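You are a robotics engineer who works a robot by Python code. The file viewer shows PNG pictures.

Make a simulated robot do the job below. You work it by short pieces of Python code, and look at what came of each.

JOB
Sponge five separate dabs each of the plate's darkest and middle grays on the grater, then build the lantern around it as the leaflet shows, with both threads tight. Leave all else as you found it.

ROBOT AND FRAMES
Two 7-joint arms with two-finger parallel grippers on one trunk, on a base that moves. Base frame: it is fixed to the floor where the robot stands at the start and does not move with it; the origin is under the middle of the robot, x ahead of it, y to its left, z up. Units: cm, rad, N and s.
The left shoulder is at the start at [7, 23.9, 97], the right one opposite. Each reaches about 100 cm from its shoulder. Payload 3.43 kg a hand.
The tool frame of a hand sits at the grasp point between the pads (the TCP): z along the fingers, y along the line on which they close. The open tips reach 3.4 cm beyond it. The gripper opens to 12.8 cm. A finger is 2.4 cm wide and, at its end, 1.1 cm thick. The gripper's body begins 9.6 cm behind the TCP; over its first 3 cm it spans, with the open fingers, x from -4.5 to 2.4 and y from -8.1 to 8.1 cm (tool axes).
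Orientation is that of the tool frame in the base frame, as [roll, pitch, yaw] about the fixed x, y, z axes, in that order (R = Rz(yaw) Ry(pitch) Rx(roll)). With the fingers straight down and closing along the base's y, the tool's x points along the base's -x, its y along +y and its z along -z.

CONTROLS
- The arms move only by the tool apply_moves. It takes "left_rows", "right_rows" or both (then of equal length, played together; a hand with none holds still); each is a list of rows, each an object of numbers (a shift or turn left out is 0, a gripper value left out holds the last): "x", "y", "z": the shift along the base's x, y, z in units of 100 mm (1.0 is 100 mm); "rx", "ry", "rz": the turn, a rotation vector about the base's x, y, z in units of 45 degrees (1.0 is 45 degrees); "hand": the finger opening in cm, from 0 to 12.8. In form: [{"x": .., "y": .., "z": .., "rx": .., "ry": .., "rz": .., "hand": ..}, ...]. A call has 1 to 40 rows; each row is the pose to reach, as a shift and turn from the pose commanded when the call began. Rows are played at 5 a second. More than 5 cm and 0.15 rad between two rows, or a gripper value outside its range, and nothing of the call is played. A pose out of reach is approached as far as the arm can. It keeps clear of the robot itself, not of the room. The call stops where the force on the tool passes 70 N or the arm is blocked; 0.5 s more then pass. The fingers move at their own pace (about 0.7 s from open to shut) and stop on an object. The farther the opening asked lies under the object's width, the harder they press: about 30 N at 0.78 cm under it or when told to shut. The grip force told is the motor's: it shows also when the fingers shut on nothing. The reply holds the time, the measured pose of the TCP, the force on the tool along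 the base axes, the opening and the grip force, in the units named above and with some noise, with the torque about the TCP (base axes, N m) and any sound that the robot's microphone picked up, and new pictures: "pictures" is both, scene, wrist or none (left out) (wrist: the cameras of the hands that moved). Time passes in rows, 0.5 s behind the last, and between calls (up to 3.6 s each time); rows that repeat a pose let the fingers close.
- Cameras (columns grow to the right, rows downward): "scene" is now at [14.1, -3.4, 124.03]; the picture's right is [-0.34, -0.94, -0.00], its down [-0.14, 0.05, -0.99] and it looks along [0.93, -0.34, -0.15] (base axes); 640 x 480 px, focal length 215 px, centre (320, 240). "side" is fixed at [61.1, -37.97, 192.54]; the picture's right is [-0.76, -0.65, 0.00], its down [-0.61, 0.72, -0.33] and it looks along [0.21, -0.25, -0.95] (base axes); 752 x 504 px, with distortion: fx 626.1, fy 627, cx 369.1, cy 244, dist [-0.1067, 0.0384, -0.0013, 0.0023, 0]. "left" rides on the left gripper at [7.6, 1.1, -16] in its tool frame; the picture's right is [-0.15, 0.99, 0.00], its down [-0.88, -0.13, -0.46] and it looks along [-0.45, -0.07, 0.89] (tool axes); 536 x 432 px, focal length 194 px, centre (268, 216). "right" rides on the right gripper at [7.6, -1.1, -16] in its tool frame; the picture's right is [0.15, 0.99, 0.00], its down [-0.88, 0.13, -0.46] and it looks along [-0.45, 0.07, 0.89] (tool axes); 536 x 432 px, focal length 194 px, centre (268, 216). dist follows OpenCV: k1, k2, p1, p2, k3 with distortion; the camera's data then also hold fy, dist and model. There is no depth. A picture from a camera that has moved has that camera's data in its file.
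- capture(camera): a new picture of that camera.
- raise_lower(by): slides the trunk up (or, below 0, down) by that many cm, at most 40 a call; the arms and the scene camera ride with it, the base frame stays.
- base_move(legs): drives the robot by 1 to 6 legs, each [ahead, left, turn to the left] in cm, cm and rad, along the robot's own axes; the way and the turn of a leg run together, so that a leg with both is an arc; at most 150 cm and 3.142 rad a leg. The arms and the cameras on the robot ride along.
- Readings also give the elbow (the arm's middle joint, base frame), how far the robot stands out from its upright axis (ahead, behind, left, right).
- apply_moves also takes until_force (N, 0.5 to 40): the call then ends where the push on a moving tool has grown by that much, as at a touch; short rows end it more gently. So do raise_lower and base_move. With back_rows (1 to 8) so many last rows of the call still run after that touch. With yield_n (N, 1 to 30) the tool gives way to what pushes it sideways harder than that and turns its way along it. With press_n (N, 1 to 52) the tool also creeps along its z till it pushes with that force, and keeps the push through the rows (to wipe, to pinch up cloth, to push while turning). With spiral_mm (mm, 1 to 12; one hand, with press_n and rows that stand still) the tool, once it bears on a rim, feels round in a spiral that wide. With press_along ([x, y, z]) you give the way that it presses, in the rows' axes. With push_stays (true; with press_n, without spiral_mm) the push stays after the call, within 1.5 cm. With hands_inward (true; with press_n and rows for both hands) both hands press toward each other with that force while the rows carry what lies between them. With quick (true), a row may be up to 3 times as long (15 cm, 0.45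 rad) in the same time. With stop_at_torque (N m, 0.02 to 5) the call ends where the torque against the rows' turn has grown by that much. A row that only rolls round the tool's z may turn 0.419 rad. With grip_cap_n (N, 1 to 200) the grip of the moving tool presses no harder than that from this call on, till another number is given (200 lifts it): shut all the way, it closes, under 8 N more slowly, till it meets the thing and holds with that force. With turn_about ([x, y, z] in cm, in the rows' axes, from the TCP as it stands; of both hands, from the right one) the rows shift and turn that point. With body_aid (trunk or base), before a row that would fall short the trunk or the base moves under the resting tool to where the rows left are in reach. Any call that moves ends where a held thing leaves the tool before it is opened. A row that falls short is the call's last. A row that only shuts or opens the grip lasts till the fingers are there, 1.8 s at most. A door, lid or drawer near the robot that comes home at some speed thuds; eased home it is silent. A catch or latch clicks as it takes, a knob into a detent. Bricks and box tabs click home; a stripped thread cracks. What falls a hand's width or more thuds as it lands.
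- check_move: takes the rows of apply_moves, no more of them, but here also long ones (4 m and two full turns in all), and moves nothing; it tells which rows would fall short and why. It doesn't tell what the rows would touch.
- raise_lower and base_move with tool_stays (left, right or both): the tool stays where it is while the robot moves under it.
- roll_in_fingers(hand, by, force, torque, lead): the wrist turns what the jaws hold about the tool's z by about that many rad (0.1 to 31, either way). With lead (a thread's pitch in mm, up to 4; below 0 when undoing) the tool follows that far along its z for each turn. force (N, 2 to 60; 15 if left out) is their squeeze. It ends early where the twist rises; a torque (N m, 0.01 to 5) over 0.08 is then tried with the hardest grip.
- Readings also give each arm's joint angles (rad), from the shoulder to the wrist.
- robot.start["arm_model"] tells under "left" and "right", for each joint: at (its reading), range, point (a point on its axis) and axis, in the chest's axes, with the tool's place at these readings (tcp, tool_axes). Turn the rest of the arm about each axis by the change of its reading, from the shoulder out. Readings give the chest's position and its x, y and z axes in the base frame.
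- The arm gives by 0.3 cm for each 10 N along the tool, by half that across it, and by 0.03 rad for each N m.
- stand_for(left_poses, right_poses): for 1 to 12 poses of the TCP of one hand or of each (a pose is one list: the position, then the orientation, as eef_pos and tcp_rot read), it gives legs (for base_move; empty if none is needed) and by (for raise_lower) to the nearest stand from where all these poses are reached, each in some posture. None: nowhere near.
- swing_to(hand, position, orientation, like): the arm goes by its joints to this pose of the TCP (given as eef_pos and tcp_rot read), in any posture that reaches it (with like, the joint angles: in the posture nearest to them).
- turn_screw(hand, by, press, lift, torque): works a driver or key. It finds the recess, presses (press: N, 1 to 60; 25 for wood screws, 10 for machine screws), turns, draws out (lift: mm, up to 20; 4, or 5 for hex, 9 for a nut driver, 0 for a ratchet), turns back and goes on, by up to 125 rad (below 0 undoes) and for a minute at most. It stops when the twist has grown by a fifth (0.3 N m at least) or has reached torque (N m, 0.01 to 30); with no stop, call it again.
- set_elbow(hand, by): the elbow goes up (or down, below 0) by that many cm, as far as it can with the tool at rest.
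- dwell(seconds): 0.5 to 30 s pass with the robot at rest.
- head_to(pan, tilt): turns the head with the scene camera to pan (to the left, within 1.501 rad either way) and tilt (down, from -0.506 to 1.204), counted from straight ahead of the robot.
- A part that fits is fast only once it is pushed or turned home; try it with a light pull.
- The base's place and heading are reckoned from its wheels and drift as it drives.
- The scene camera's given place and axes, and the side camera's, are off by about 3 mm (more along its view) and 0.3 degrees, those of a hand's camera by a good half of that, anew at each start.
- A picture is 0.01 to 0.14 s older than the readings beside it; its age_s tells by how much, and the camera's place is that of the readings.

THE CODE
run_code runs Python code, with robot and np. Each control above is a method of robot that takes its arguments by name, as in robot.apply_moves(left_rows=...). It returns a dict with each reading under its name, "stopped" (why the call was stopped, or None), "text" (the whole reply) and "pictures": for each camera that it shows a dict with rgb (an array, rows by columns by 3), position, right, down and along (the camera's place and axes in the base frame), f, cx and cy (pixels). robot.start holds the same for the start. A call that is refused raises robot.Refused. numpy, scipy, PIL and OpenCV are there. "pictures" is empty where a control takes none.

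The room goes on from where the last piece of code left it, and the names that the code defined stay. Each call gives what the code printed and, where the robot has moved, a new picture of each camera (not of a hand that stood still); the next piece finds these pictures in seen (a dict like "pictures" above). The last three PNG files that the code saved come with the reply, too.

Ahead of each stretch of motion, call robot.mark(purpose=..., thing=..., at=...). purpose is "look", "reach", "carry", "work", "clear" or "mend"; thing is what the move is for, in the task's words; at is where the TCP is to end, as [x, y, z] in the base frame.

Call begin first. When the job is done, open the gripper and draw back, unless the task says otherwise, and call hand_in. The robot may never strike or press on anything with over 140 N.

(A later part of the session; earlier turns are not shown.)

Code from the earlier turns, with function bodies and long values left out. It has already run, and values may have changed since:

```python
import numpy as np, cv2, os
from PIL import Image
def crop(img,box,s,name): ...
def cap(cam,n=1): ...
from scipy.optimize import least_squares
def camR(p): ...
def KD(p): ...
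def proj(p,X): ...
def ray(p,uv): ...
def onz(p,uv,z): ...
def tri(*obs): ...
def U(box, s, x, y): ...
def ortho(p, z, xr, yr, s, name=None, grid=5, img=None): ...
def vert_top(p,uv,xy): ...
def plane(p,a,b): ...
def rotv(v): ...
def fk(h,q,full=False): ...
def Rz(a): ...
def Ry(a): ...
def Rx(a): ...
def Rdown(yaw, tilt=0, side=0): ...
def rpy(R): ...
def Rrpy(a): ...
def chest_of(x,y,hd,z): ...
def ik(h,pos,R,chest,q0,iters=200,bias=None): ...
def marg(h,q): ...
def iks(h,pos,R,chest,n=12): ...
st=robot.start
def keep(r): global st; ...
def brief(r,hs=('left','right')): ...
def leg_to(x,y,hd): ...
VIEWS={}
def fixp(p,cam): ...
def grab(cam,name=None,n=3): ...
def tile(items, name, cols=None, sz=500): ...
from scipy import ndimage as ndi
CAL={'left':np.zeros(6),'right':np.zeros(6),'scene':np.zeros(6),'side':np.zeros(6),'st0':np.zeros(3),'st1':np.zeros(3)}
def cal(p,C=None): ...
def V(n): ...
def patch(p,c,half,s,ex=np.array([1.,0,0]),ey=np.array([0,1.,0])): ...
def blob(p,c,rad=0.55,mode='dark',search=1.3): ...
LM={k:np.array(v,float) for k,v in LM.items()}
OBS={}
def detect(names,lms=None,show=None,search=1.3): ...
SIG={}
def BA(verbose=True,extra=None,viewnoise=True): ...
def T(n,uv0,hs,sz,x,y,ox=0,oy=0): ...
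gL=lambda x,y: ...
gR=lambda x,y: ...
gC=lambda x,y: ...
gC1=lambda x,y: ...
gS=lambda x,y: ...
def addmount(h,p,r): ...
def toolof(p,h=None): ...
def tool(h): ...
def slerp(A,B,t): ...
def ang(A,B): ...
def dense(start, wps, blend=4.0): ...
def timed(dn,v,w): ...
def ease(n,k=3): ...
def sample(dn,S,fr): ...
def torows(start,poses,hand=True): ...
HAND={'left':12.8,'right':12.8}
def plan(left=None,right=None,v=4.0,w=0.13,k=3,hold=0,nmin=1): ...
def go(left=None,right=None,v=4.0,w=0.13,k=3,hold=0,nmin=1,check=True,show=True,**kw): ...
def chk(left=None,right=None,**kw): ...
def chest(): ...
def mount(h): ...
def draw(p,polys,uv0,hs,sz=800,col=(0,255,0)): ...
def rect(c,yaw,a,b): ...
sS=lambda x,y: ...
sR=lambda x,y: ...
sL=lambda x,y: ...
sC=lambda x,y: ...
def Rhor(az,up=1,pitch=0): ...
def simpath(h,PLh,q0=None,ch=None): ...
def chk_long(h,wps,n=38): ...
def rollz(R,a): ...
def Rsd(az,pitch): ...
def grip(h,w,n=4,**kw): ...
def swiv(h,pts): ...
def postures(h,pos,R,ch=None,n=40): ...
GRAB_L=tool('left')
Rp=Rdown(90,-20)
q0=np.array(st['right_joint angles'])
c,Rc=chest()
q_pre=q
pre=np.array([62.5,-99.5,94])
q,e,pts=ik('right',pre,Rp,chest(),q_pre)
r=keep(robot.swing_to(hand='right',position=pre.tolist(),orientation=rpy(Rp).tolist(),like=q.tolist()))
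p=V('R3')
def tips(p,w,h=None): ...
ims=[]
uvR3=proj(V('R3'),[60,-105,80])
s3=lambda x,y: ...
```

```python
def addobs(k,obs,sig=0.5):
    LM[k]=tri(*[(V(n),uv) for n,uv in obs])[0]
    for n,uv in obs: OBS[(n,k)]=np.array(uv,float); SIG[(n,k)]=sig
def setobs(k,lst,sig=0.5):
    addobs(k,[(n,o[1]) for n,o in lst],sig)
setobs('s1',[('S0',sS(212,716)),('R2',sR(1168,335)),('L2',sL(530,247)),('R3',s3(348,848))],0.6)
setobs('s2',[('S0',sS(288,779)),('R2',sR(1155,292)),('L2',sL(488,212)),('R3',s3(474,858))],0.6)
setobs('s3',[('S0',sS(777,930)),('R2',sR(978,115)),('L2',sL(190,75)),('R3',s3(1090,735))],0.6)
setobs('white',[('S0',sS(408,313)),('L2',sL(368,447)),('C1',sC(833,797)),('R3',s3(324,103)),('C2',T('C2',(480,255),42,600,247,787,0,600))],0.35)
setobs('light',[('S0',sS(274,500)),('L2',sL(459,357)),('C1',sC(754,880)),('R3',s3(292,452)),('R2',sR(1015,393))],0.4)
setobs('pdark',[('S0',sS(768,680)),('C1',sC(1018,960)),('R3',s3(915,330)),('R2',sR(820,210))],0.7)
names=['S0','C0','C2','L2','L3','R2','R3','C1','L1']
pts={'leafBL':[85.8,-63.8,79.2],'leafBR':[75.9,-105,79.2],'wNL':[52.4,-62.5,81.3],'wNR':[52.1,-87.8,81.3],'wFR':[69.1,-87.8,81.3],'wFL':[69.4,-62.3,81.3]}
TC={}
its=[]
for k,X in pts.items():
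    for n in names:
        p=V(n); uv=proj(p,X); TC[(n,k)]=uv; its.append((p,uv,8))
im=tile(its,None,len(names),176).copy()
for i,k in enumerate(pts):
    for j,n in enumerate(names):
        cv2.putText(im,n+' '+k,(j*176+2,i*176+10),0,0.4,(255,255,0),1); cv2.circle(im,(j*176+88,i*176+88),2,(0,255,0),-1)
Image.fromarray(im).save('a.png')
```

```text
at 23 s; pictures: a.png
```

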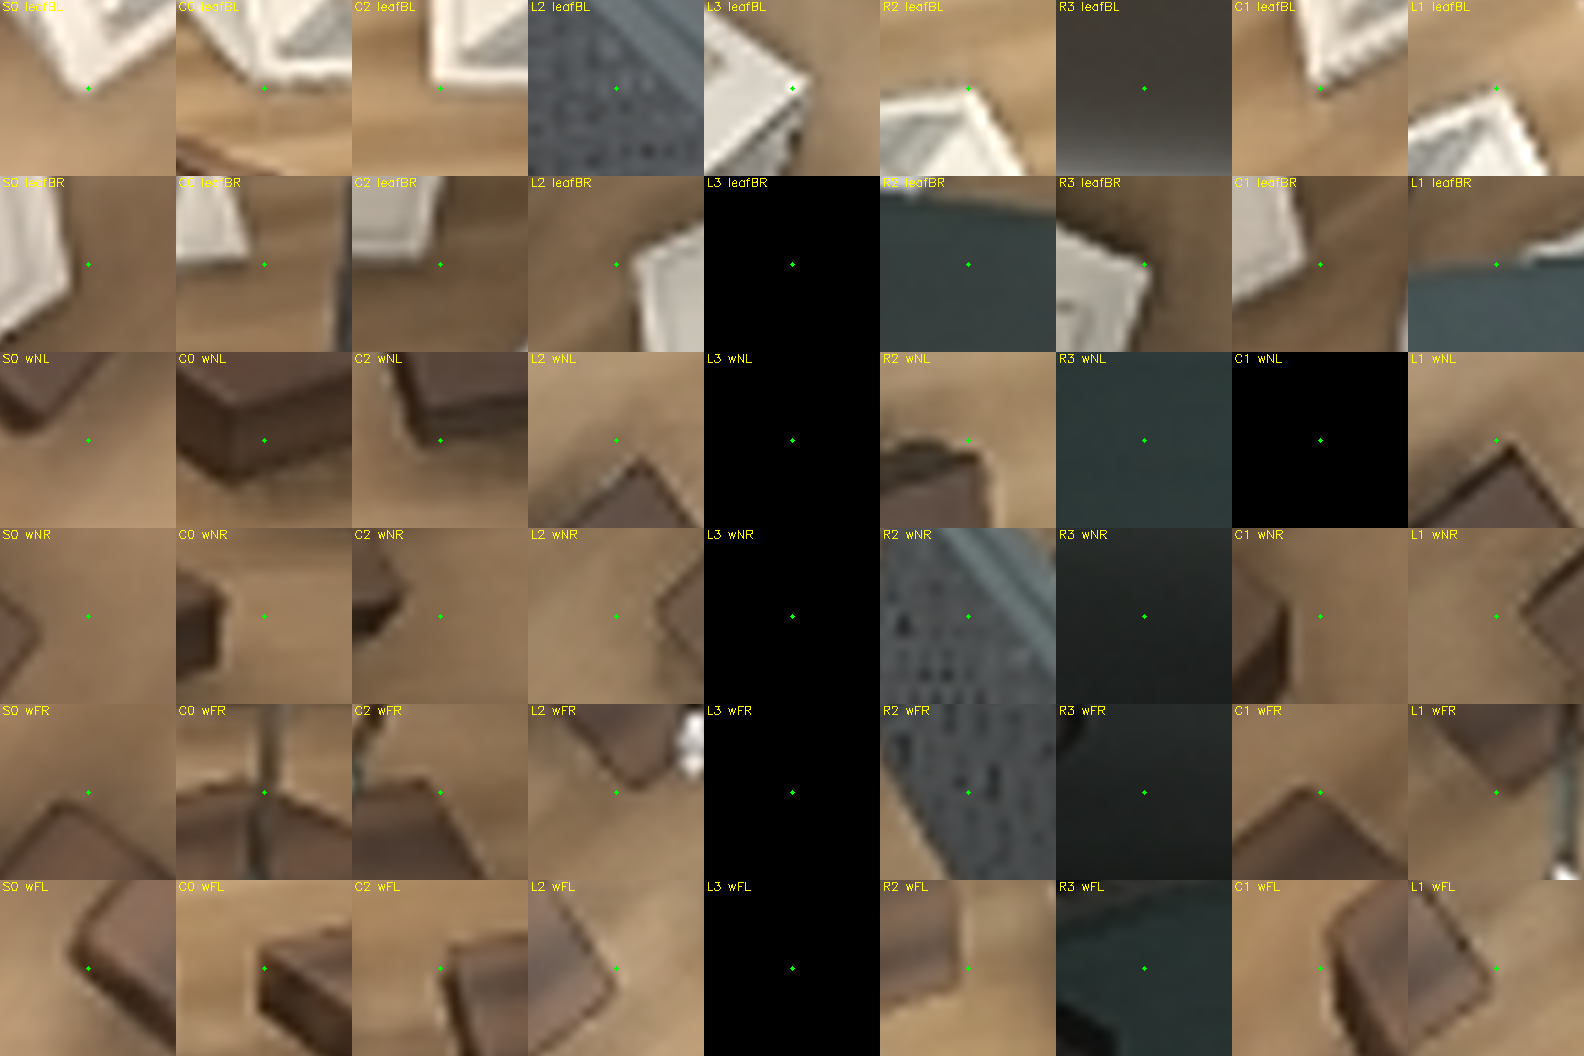

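```python
def tc(n,k,x,y):
    j=names.index(n); i=list(pts).index(k); return (n,TC[(n,k)]+(np.array([x-j*176,y-i*176])-87.5)/11)
addobs('leafBL',[tc('S0','leafBL',83,98),tc('C2','leafBL',431,84),tc('L3','leafBL',812,81),tc('R2','leafBL',970,88),tc('C1','leafBL',1315,91),tc('L1','leafBL',1499,88)],0.4)
addobs('leafBR',[tc('S0','leafBR',71,286),tc('C0','leafBR',250,257),tc('C2','leafBR',425,258),tc('L2','leafBR',632,259),tc('R3','leafBR',1152,268),tc('C1','leafBR',1306,262)],0.4)
def edgepts(p,a,b,n=12,rng_=3.0,minc=12,chan=None,t0=0.1,t1=0.9,sign=0):
    img=p['rgb'].astype(np.float32); g=img.mean(2) if chan is None else img@np.array(chan,np.float32)
    out=[]
    for t in np.linspace(t0,t1,n):
        X=np.array(a)*(1-t)+np.array(b)*t; u=proj(p,X); d=proj(p,X+(np.array(b)-np.array(a))*0.01)-u; d/=np.linalg.norm(d); nn=np.array([-d[1],d[0]])
        s=np.arange(-rng_-1,rng_+1.01,0.1)
        pr=np.mean([ndi.map_coordinates(g,[u[1]+s*nn[1]+k*d[1],u[0]+s*nn[0]+k*d[0]],order=1) for k in (-1,-.5,0,.5,1)],0)
        gr=ndi.gaussian_filter1d(pr,5,order=1)*10; sc=np.abs(gr) if sign==0 else gr*sign; sc[:10]=0; sc[-10:]=0
        i=sc.argmax()
        if sc[i]>minc and 10<i<len(s)-11: out.append(u+s[i]*nn)
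    return np.array(out).reshape(-1,2)
def lineres(p,a,b,uv):
    A,B=proj(p,np.array([a,b])); d=(B-A)/np.linalg.norm(B-A); return (uv-A)@np.array([-d[1],d[0]])
FE=[]
def fingerobs(n,w):
    t,R=toolof(VIEWS[n]); p=V(n)
    for s in (1,-1):
        for a,b in [((1.2,s*w/2,3.4),(-1.2,s*w/2,3.4)),((-1.2,s*w/2,3.4),(-1.2,s*w/2,-1))]:
            uv=edgepts(p,t+R@np.array(a),t+R@np.array(b),8,3,10,t0=0.15,t1=0.85)
            if len(uv)>3:
                e=lineres(p,t+R@np.array(a),t+R@np.array(b),uv); uv=uv[np.abs(e-np.median(e))<0.5]
                FE.append((n,np.array(a),np.array(b),uv)); print(n,s,a[0],len(uv),np.median(e).round(2),e.std().round(2))
for n,w in [('R3',12.8),('R0',12.8),('R2',12.8),('L3',12.82),('L0',12.82),('L1',12.82)]: fingerobs(n,w)
CAL['fing']=np.zeros(3)   # half opening, half width, tip length corrections
def fextra(C,L):
    r=[]
    for n,a,b,uv in FE:
        t,R=toolof(VIEWS[n]) if n not in TOOLC else TOOLC[n]; TOOLC[n]=(t,R); f=C['fing']
        adj=lambda v: t+R@(v+np.array([np.sign(v[0])*f[1],np.sign(v[1])*f[0],f[2]]))
        r.append(lineres(cal(VIEWS[n],C),adj(a),adj(b),uv)/0.8)
    return np.concatenate(r)
TOOLC={}
PRI={'left':[.15]*3+[.003]*3,'right':[.15]*3+[.003]*3,'scene':[.3,.3,.5]+[.005]*3,'side':[.3,.3,.5]+[.005]*3,'st0':[1,1,.01],'st1':[.5,.5,.005],'fing':[.05,.04,.04]}
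def BA(verbose=True,extra=fextra,showlm=True):
    keys=list(CAL); lms=sorted({k for (_,k) in OBS}); vs=sorted({n for (n,_) in OBS})
    x0=np.concatenate([CAL[k] for k in keys]+[LM[k] for k in lms])
    byv={n:[k for (m,k) in OBS if m==n] for n in vs}
    sg={n:np.array([SIG.get((n,k),0.7 if k[0]=='r' else 0.25) for k in byv[n]])[:,None] for n in vs}
    ob={n:np.array([OBS[(n,k)] for k in byv[n]]) for n in vs}
    def un(x):
        C={};i=0
        for k in keys: C[k]=x[i:i+len(CAL[k])]; i+=len(CAL[k])
        return C,{k:x[i+3*j:i+3*j+3] for j,k in enumerate(lms)}
    def res(x):
        C,L=un(x); r=[]
        for n in vs: r.append(((proj(cal(VIEWS[n],C),np.array([L[k] for k in byv[n]]))-ob[n])/sg[n]).ravel())
        for k in keys: r.append(C[k]/np.array(PRI[k]))
        for k in lms: r.append((L[k]-LM[k])/5)
        for g in (['bF','bL','bN','bR'],['rFL','rFR','rNL','rNR'],['fFL','fFR','fNL','fNR']):
            zs=[L[k][2] for k in g if k in L]
            if len(zs)>1: r.append((np.array(zs)-np.mean(zs))/0.03)
        if extra: r.append(extra(C,L))
        return np.concatenate(r)
    s=least_squares(res,x0,loss='soft_l1',x_scale='jac',max_nfev=25)
    C,L=un(s.x)
    for k in keys: CAL[k]=C[k].copy()
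    for k in lms: LM[k]=L[k].copy()
    if verbose:
        print('cost',s.cost,len(s.fun))
        for k in keys: print(k,CAL[k][:3],np.degrees(CAL[k][3:]))
        if showlm:
            for k in lms: print(k,LM[k])
        for n in vs:
            e=np.array([proj(V(n),LM[k])-OBS[(n,k)] for k in byv[n]]); print(n,len(e),'mean',e.mean(0),'rms',np.sqrt((e**2).mean()).round(2))
detect(['L5'],['bF','bL','rFR'],show='a.png')
BA()
```

```text
R3 1 1.2 8 -1.45 0.09
R3 1 -1.2 8 -2.2 0.06
R3 -1 1.2 8 -0.8 0.03
R3 -1 -1.2 8 0.9 0.12
R0 1 -1.2 8 2.45 0.19
R2 1 1.2 8 -1.5 0.09
R2 1 -1.2 8 -2.2 0.07
R2 -1 1.2 8 -0.8 0.04
R2 -1 -1.2 8 0.8 0.09
L3 1 1.2 8 -1.0 0.05
L3 1 -1.2 8 -1.25 0.07
L3 -1 1.2 4 -0.45 0.18
L3 -1 -1.2 8 -0.25 0.1
L0 1 1.2 6 1.55 0.07
L1 1 1.2 6 -1.7 1.47
L1 1 -1.2 7 -2.7 0.1
L1 -1 1.2 8 -1.45 0.07
L1 -1 -1.2 7 -0.2 0.16
cost 62.67883145843336 461
left [ 0.13  -0.012  0.393] [-0.103 -0.029 -0.013]
right [-0.153  0.162  0.212] [ 0.341  0.207 -0.262]
scene [ 0.264 -0.176  0.806] [-0.016 -0.132 -0.337]
side [-0.18  -0.056  0.297] [ 0.206 -0.27  -0.056]
st0 [-0.309 -0.47  -0.008] []
st1 [-0.064  0.069  0.002] []
fing [-0.019 -0.012  0.01 ] []
bF [ 82.904 -50.193  82.283]
bL [ 77.768 -37.601  82.289]
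bN [ 65.184 -42.765  82.282]
bR [ 70.315 -55.344  82.294]
fFL [80.158  7.813 80.357]
fFR [80.255 -5.877 80.357]
fNL [66.562  7.847 80.366]
fNR [66.552 -5.893 80.348]
leafBL [ 85.773 -63.752  78.879]
leafBR [  75.875 -104.635   79.157]
light [  66.648 -106.814   79.086]
pdark [  54.359 -111.228   78.691]
rFL [ 78.453 -13.011  79.653]
rFR [ 78.309 -26.687  79.664]
rNL [ 64.724 -13.097  79.647]
rNR [ 64.813 -26.676  79.646]
s1 [ 64.42  -99.299  81.664]
s2 [ 62.063 -99.359  81.441]
s3 [  50.748 -103.355   82.16 ]
white [  66.922 -113.36    79.332]
C0 13 mean [ 0.038 -0.139] rms 0.2
C1 6 mean [0.109 0.209] rms 0.3
C2 11 mean [0.107 0.135] rms 0.21
C3 10 mean [-0.003  0.095] rms 0.16
L0 5 mean [ 0.024 -0.146] rms 0.18
L1 7 mean [ 0.629 -0.119] rms 0.52
L2 13 mean [-0.324  0.226] rms 0.38
L3 7 mean [ 0.142 -0.526] rms 0.54
L5 3 mean [-0.364  0.246] rms 0.41
R0 1 mean [-1.059  0.058] rms 0.75
R1 5 mean [-0.196 -0.149] rms 0.19
R2 10 mean [0.18 0.01] rms 0.28
R3 7 mean [-0.195  0.124] rms 0.25
S0 13 mean [-0.034 -0.032] rms 0.23
at 23 s; pictures: a.png
```

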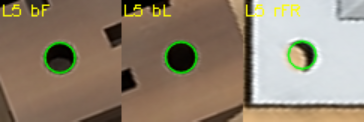

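```python
FE[:]=[f for f in FE if f[0] in ('R3','L3')]
BA()
```

```text
cost 50.36588526326343 387
left [ 0.134 -0.051  0.223] [-0.19  -0.014  0.108]
right [-0.178  0.201  0.049] [ 0.329  0.249 -0.167]
scene [ 0.155 -0.269  0.753] [ 0.052 -0.047 -0.248]
side [-0.269  0.041  0.128] [ 0.103 -0.179  0.042]
st0 [-0.023 -0.735 -0.006] []
st1 [-0.046  0.161 -0.003] []
fing [ 0.027 -0.008 -0.   ] []
bF [ 82.886 -50.186  82.61 ]
bL [ 77.792 -37.651  82.603]
bN [ 65.21  -42.775  82.608]
bR [ 70.324 -55.33   82.61 ]
fFL [80.222  7.56  80.729]
fFR [80.283 -6.077 80.728]
fNL [66.652  7.573 80.735]
fNR [66.605 -6.099 80.724]
leafBL [ 85.712 -63.735  79.197]
leafBR [  75.865 -104.617   79.327]
light [  66.636 -106.81    79.194]
pdark [  54.318 -111.222   78.758]
rFL [ 78.497 -13.155  80.008]
rFR [ 78.344 -26.775  80.015]
rNL [ 64.804 -13.227  80.003]
rNR [ 64.887 -26.746  79.998]
s1 [ 64.422 -99.277  81.831]
s2 [ 62.061 -99.334  81.599]
s3 [  50.742 -103.315   82.326]
white [  66.9   -113.386   79.397]
C0 13 mean [ 0.038 -0.077] rms 0.17
C1 6 mean [0.034 0.138] rms 0.21
C2 11 mean [0.067 0.111] rms 0.2
C3 10 mean [-0.004  0.034] rms 0.15
L0 5 mean [ 0.117 -0.199] rms 0.2
L1 7 mean [ 0.263 -0.084] rms 0.3
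L2 13 mean [-0.311  0.239] rms 0.39
L3 7 mean [ 0.072 -0.366] rms 0.46
L5 3 mean [-0.186  0.267] rms 0.3
R0 1 mean [-0.324  0.039] rms 0.23
R1 5 mean [-0.341 -0.094] rms 0.29
R2 10 mean [ 0.235 -0.058] rms 0.33
R3 7 mean [-0.179  0.132] rms 0.23
S0 13 mean [-0.029 -0.032] rms 0.21
at 23 s; pictures: none, as the robot has not moved
```

```python
def circ(c,r,n=60,a0=0,a1=360):
    a=np.radians(np.linspace(a0,a1,n)); return np.array(c)+r*np.stack([np.cos(a),np.sin(a),0*a],1)
def fitcirc(views,c,r,rng_=3,minc=10,chan=None,fixz=False,fixr=False,its=2,arc=(0,360),n=48,sign=0,verbose=True):
    x=np.r_[c,r].astype(float)
    for it in range(its):
        E=[]
        for p in views:
            Cc=circ(x[:3],x[3],n+1,*arc); uv=[edgepts(p,Cc[i],Cc[i+1],1,rng_,minc,chan,0.5,0.5,sign) for i in range(n)]; E.append((p,np.vstack(uv)))
        def res(y):
            o=[]
            for p,uv in E:
                if len(uv)==0: continue
                W=np.array([onz(p,u,y[2]) for u in uv]); dist=np.linalg.norm(y[:3]-p['position'])
                o.append((np.hypot(W[:,0]-y[0],W[:,1]-y[1])-y[3])*p['f']/dist/0.3)
            o.append([(y[2]-c[2])*(1e3 if fixz else .1),(y[3]-r)*(1e3 if fixr else .1)])
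            return np.concatenate(o)
        s=least_squares(res,x,loss='cauchy'); x=s.x
    if verbose: print(x,[len(e[1]) for e in E],np.median(np.abs(s.fun))*0.3)
    return x
x=fitcirc([V(n) for n in ['S0','R3','R2','C2','C1']],[60.3,-110.2,80.9],11.4,chan=[-1,0,1.])
pc=x
for nm,obs in [('dark big far',[sS(306,598),sR(1055,352),sL(463,303),s3(375,592)]),('dark big near',[sS(377,657),s3(500,603)]),
 ('mid big left',[sS(588,800),s3(803,661)]),('mid big right',[sS(673,790),s3(888,582)]),('mid thin left',[sS(685,952),sR(1030,127),sL(258,73)]),('mid bottom left',[sS(583,848),s3(803,661)])]:
    print(nm,tri(*obs))
ortho(V('R3'),79.5,(48,73),(-123,-97),40,'a.png',2);
tile([(V('S0'),proj(V('S0'),[53.3,-103.4,80.5]),20),(V('S0'),proj(V('S0'),[63.3,-101.5,80.5]),20)],'b.png',2,700);
```

```text
[  60.585 -110.22    80.412   11.369] [33, 40, 29, 38, 38] 0.2245497187957224
dark big far (array([  64.594, -104.261,   80.087]), [0.25, 0.08, 0.3, 0.02])
dark big near (array([  62.153, -104.399,   79.979]), [0.05, 0.05])
mid big left (array([  56.069, -104.074,   80.859]), [0.0, 0.0])
mid big right (array([  54.56 , -105.872,   80.54 ]), [0.01, 0.01])
mid thin left (array([  52.29 , -101.446,   81.981]), [0.19, 0.02, 0.21])
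mid bottom left (array([  55.39 , -104.336,   78.368]), [0.05, 0.05])
at 23 s; pictures: a.png, b.png
```

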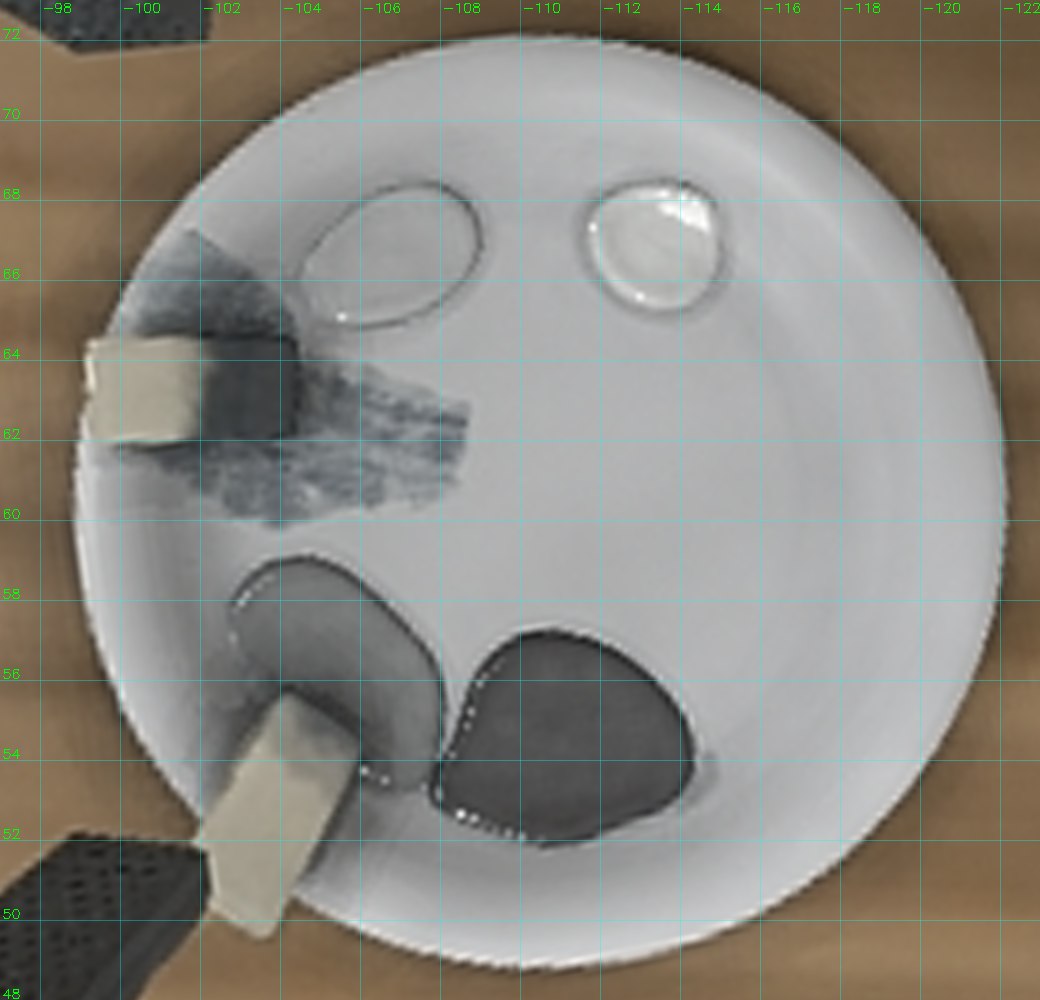

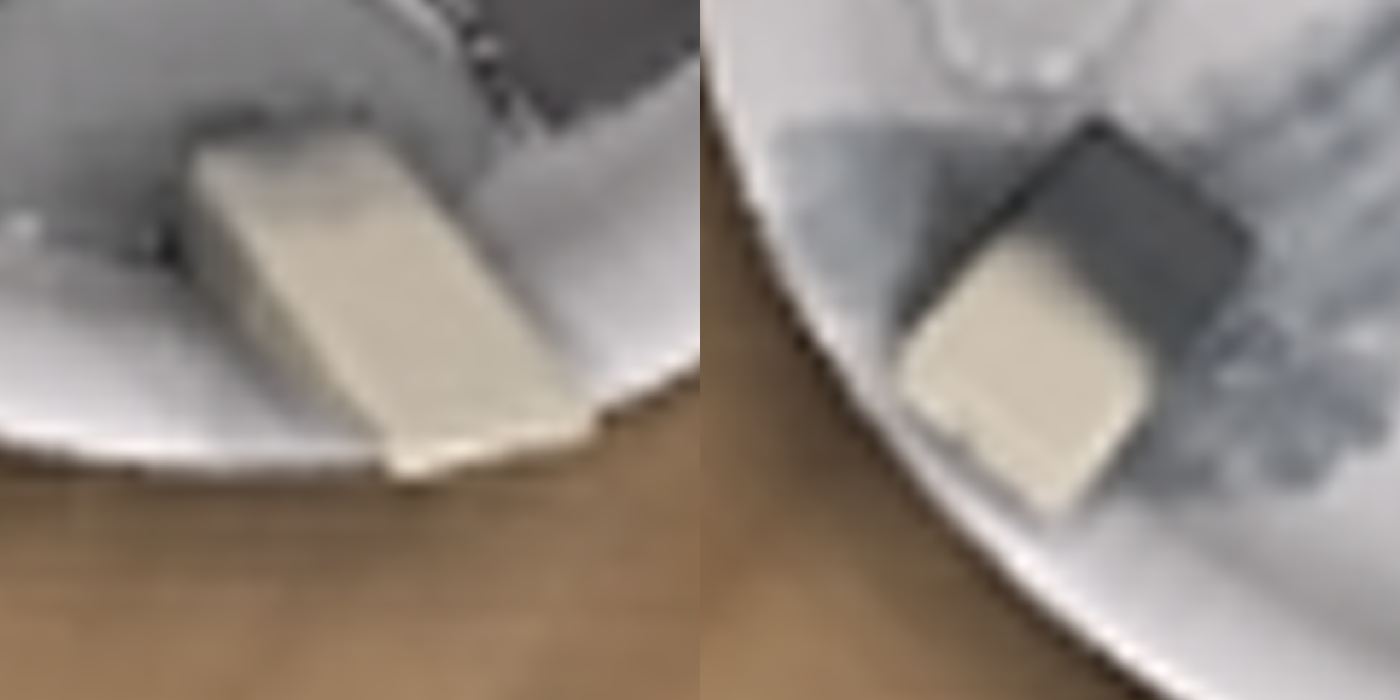

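```python
R_s1=Rdown(91.5,-17)
corner=np.array([63.28,-100.35,80.6]); g1=corner-R_s1@np.array([-1.2,0,3.4]); print(g1)
r=go(right=[(g1+[0,0.3,1.8],R_s1,3.7)],v=2.5,nmin=6)
grab('right','R4'); p=V('R4')
sp=np.array([[64.42,-99.28,81.8],[62.06,-99.33,81.6],[62.15,-104.4,80],[64.59,-104.26,80.08],[64.42,-99.28,81.8]])
Image.fromarray(draw(p,[sp]+tips(VIEWS['R4'],3.7),proj(p,[63.3,-102,81]),50,1000)).save('a.png')
```

```text
[  63.284 -100.503   84.202]
rows 6
t 24.7 stopped: None
  right [ 63.22 -99.99  86.05] [ 3.141 -0.3   -1.543] F [0.2, 0.0, 0.1] M [-0.02, 0.04, 0.0] w 3.63 g 0.0 
     q [1.365, 0.52, -1.492, 1.449, 1.11, -1.621, -1.232] elb [30.04, -101.57, 110.72]
  extra {"right joints allow a turn about the tool's z of": [4.538, -1.745]}
at 25 s; pictures: scene, right, side, a.png
```

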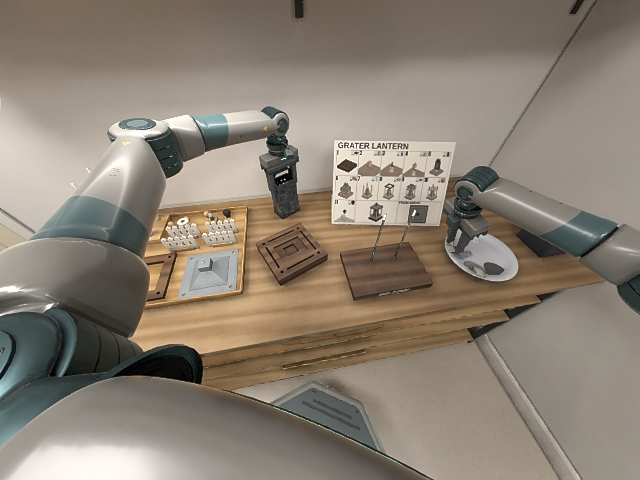

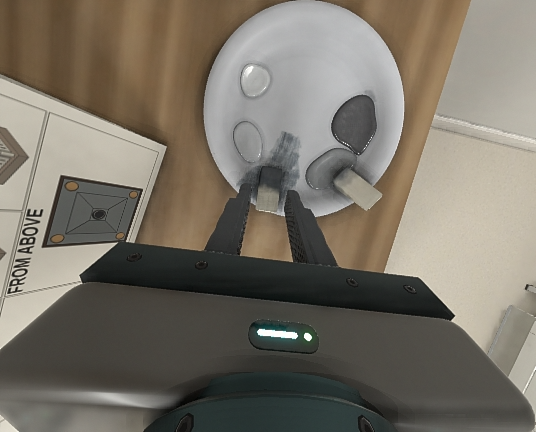

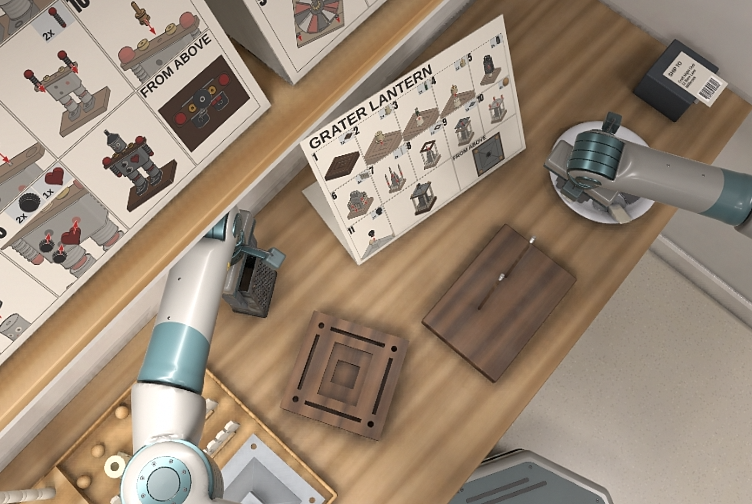

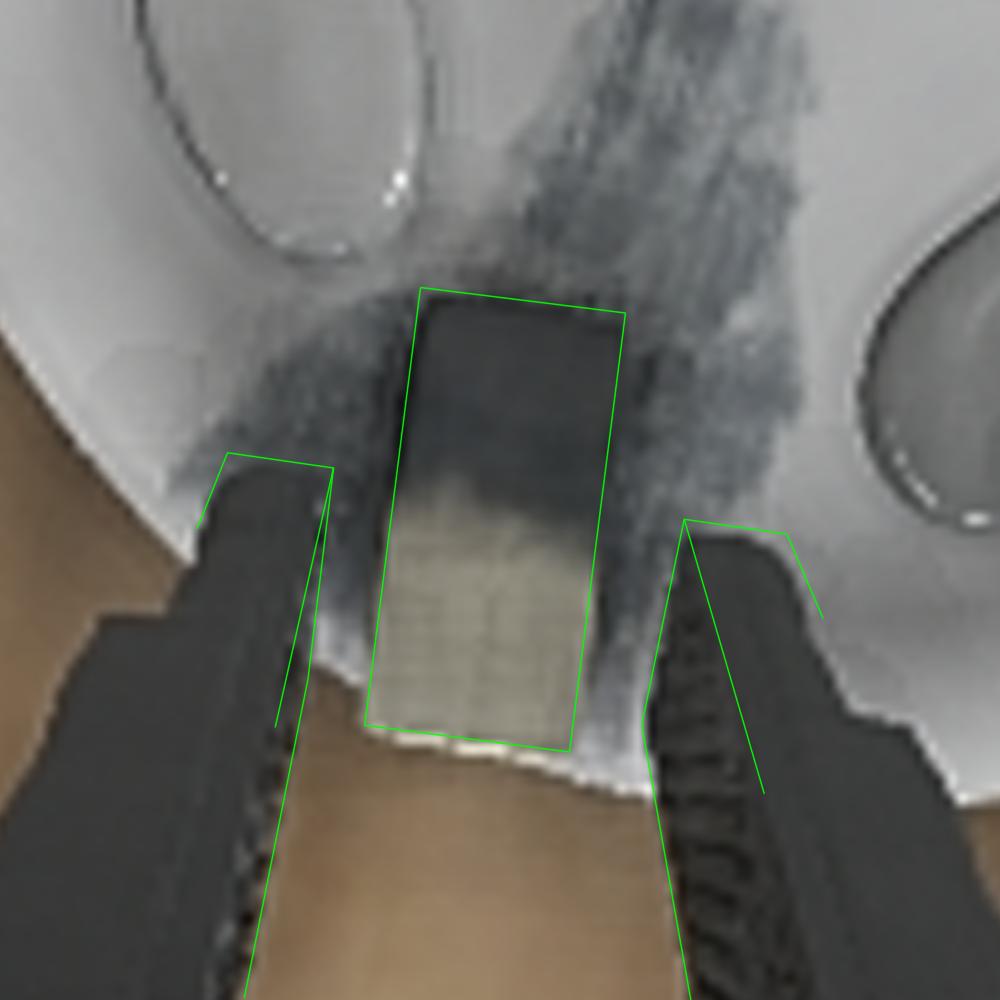

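```python
def line(h,target,R=None,step=0.15,fast=0.0,fstep=0.6,extra=None,hand=None,show=True,**kw):
    # straight approach: quick for the first `fast` cm, then short rows
    p,Rc=tool(h); target=np.array(target,float); R=Rc if R is None else R; L=np.linalg.norm(target-p)
    fast=min(max(fast,0),L); ss=list(np.linspace(0,fast,int(np.ceil(fast/fstep))+1)[1:])+list(np.linspace(fast,L,max(int(np.ceil((L-fast)/step)),1)+1)[1:])
    Lr=max(fast,min(L,0.5))
    poses=[(p+(target-p)*s/L,slerp(Rc,R,min(1,s/Lr)),HAND[h] if hand is None else hand) for s in ss]
    if extra: poses+=[(target+np.array(e,float),R,HAND[h] if hand is None else hand) for e in extra]
    rows=torows((p,Rc),poses,hand is not None)
    r=keep(robot.apply_moves(**{h+'_rows':rows},**kw))
    if hand is not None: HAND[h]=hand
    if show: print('rows',len(rows)); brief(r,[h]); print('   tool',tool(h)[0])
    return r
r=line('right',g1+[0,0,0.02],R_s1,step=0.12,fast=1.1,until_force=2.0)
grab('right','R5'); p=V('R5')
Image.fromarray(draw(p,[sp,circ(pc[:3],pc[3])]+tips(VIEWS['R5'],3.65),proj(p,[62,-107,81]),120,1200)).save('a.png')
```

```text
rows 9
t 26.9 stopped: None
  right [  63.15 -100.56   84.24] [-3.14  -0.3   -1.545] F [-0.4, 0.6, 1.1] M [0.0, 0.01, -0.01] w 3.63 g 0.1 
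     q [1.342, 0.518, -1.51, 1.422, 1.094, -1.581, -1.243] elb [29.61, -101.74, 110.87]
  extra {"right joints allow a turn about the tool's z of": [4.712, -1.745]}
   tool [  63.272 -100.574   84.262]
at 27 s; pictures: scene, right, side, a.png
```

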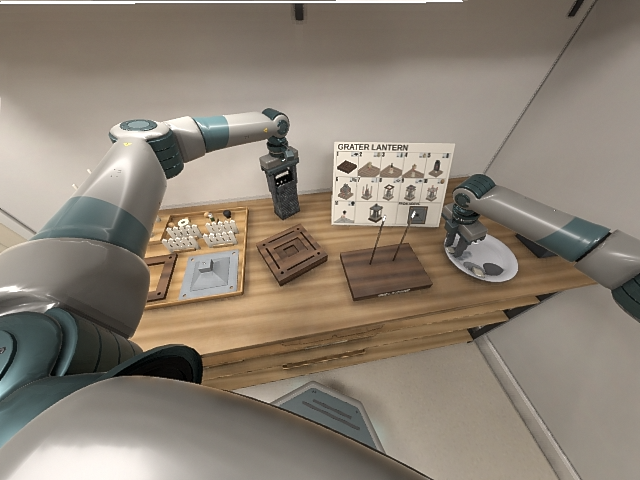

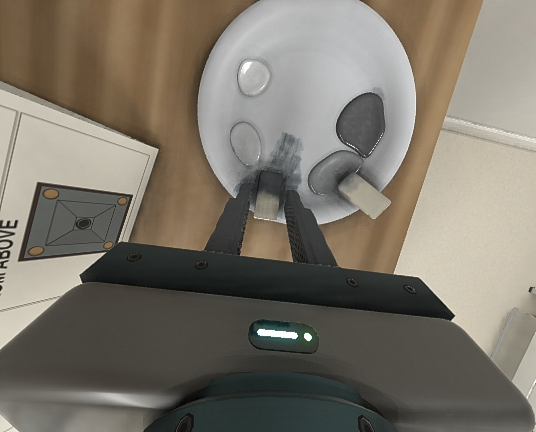

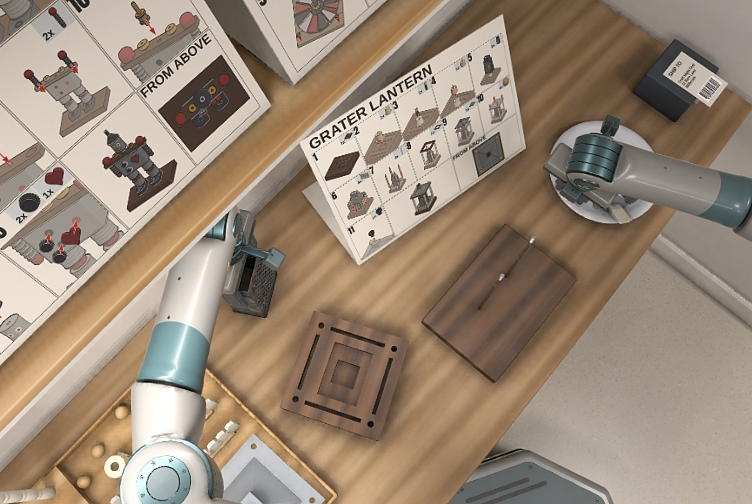

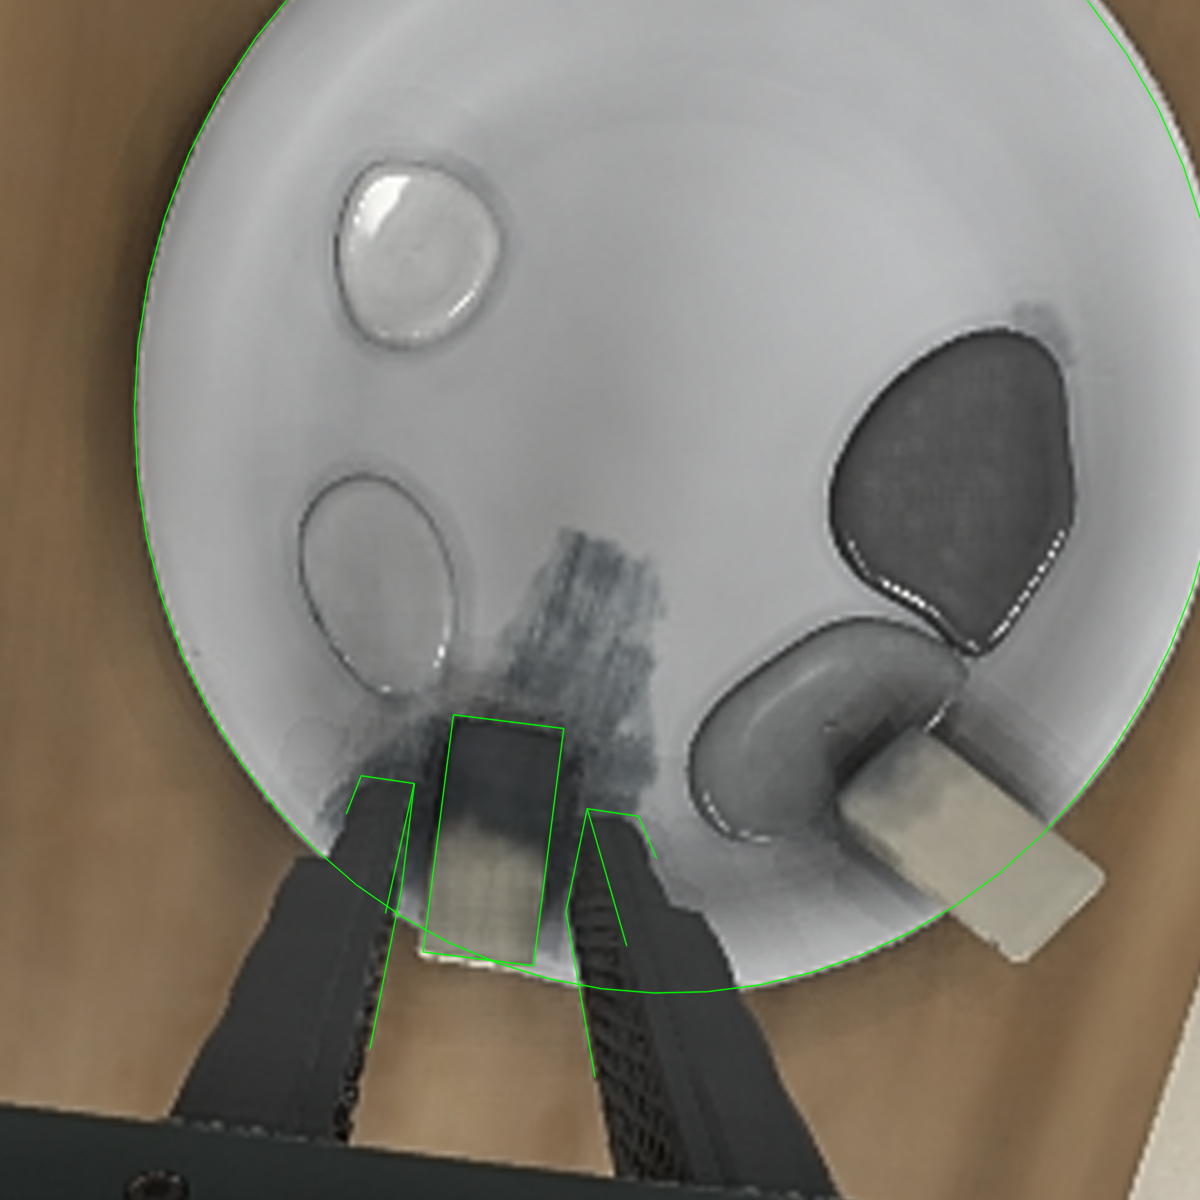

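```python
r=grip('right',0,3,grip_cap_n=15)
grab('right','R6'); p=V('R6'); grab('side','S6'); P_s1=tool('right')
a=draw(p,[sp],proj(p,[63.3,-102,81]),45,800)
d=np.abs(VIEWS['S6']['rgb'].astype(int)-VIEWS['S0']['rgb'].astype(int))*4
b=tile([({'rgb':np.clip(d,0,255).astype(np.uint8)},(605,172),65)],None,1,800)
Image.fromarray(np.hstack([a,b])).save('a.png')
```

```text
t 29.2 stopped: None
  right [  63.11 -100.61   84.25] [ 3.137 -0.299 -1.544] F [-0.7, 0.3, -0.5] M [-0.01, 0.02, -0.03] w 0.2 g 17.0 
     q [1.342, 0.517, -1.51, 1.419, 1.098, -1.585, -1.246] elb [29.61, -101.74, 110.87]
  extra {"right joints allow a turn about the tool's z of": [4.712, -1.745], 'left_mean force': [-0.12, -0.07, 0.79], 'right_mean force': [-0.03, 0.06, 0.59]}
at 30 s; pictures: scene, right, side, a.png
```

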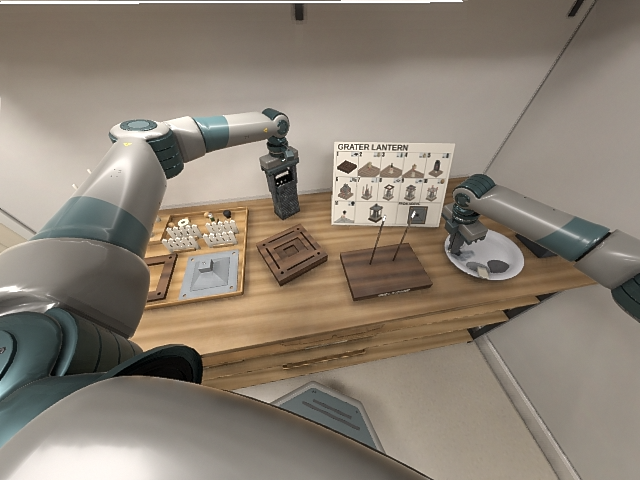

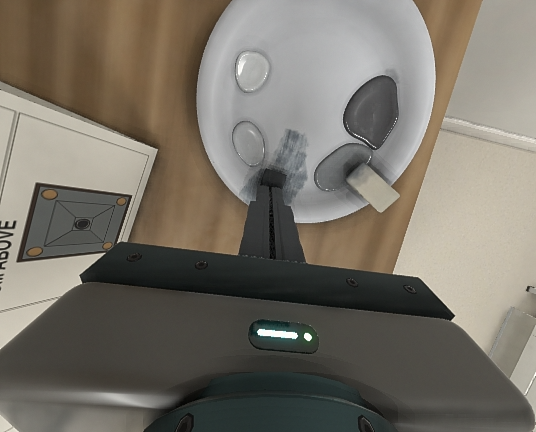

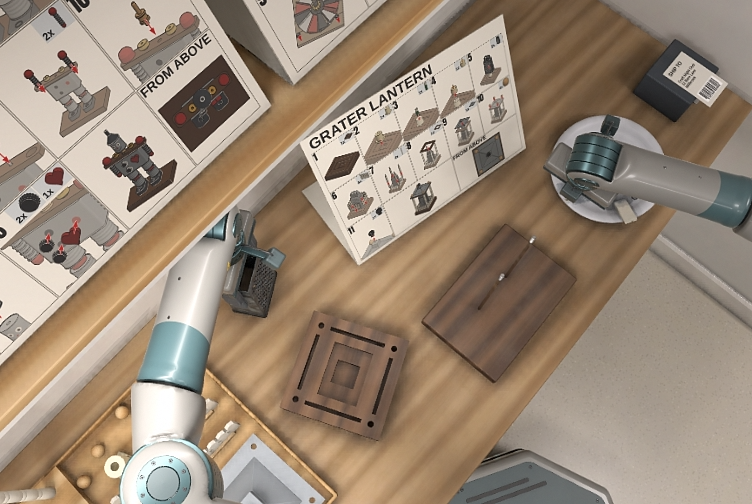

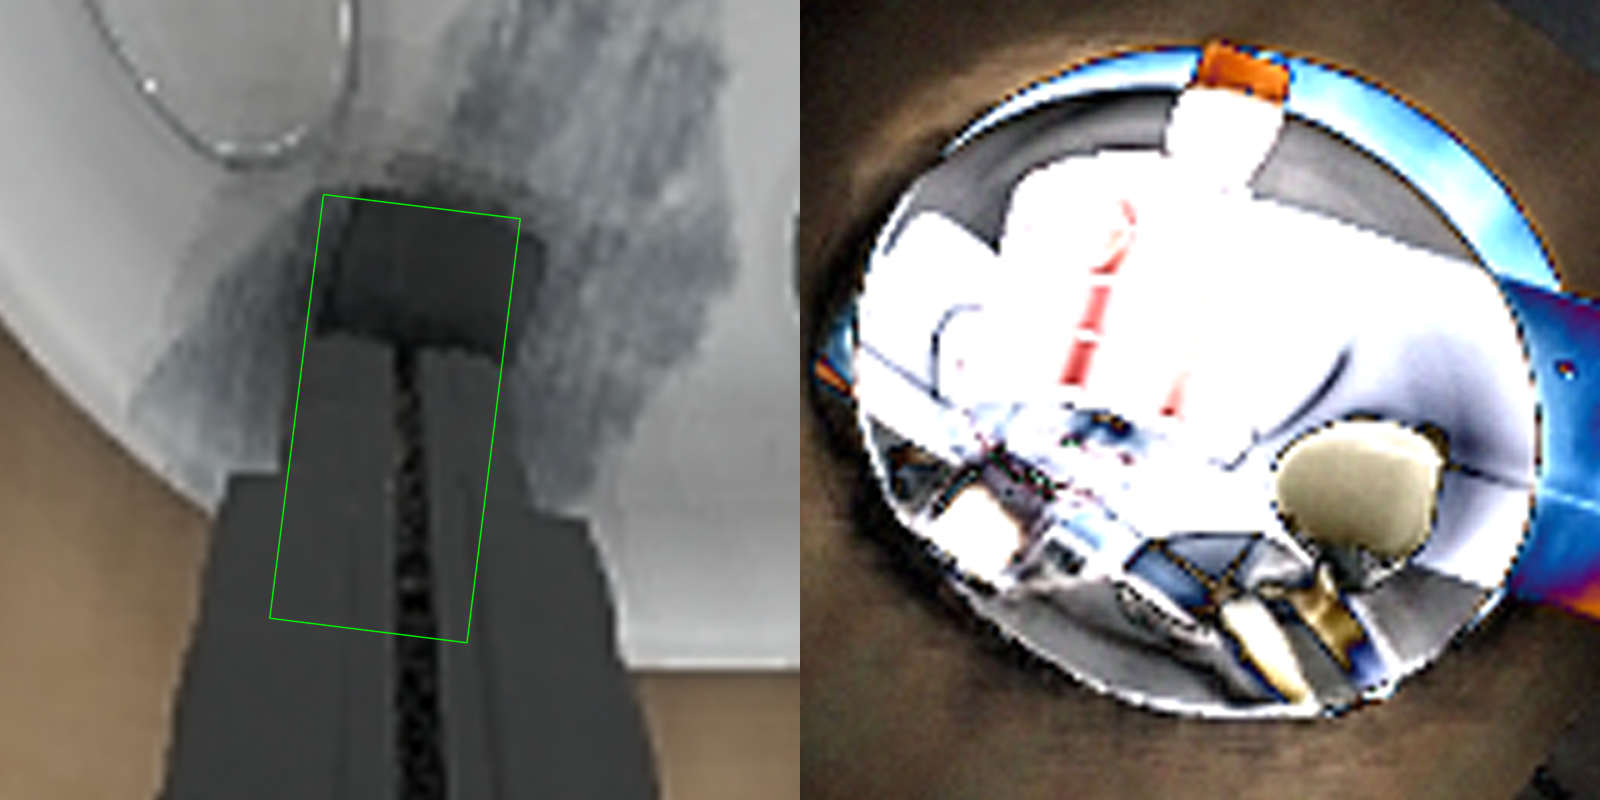

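```python
robot.mark(purpose='mend',thing='sponge for the darkest gray',at=(P_s1[0]+[0,0,1.5]).tolist())
r=line('right',P_s1[0]+[0,0,1.5],step=0.15)
grab('right','R7'); p=V('R7'); grab('side','S7'); grab('scene','C7')
Image.fromarray(draw(p,[sp,circ(pc[:3],pc[3])],proj(p,[62,-107,81]),120,1200)).save('a.png')
tile([(V('C7'),proj(V('C7'),[62,-103,81]),22),(V('S7'),proj(V('S7'),[62,-103,81]),40)],'b.png',2,700);
```

```text
rows 10
t 32.0 stopped: None
  right [  63.15 -100.47   85.85] [ 3.137 -0.299 -1.544] F [0.4, -0.6, -0.5] M [0.01, 0.02, -0.01] w 0.2 g 16.7 
     q [1.36, 0.52, -1.499, 1.429, 1.11, -1.606, -1.246] elb [29.52, -101.75, 111.4]
  extra {"right joints allow a turn about the tool's z of": [4.538, -1.745]}
   tool [  63.248 -100.631   85.711]
at 32 s; pictures: scene, right, side, a.png, b.png
```

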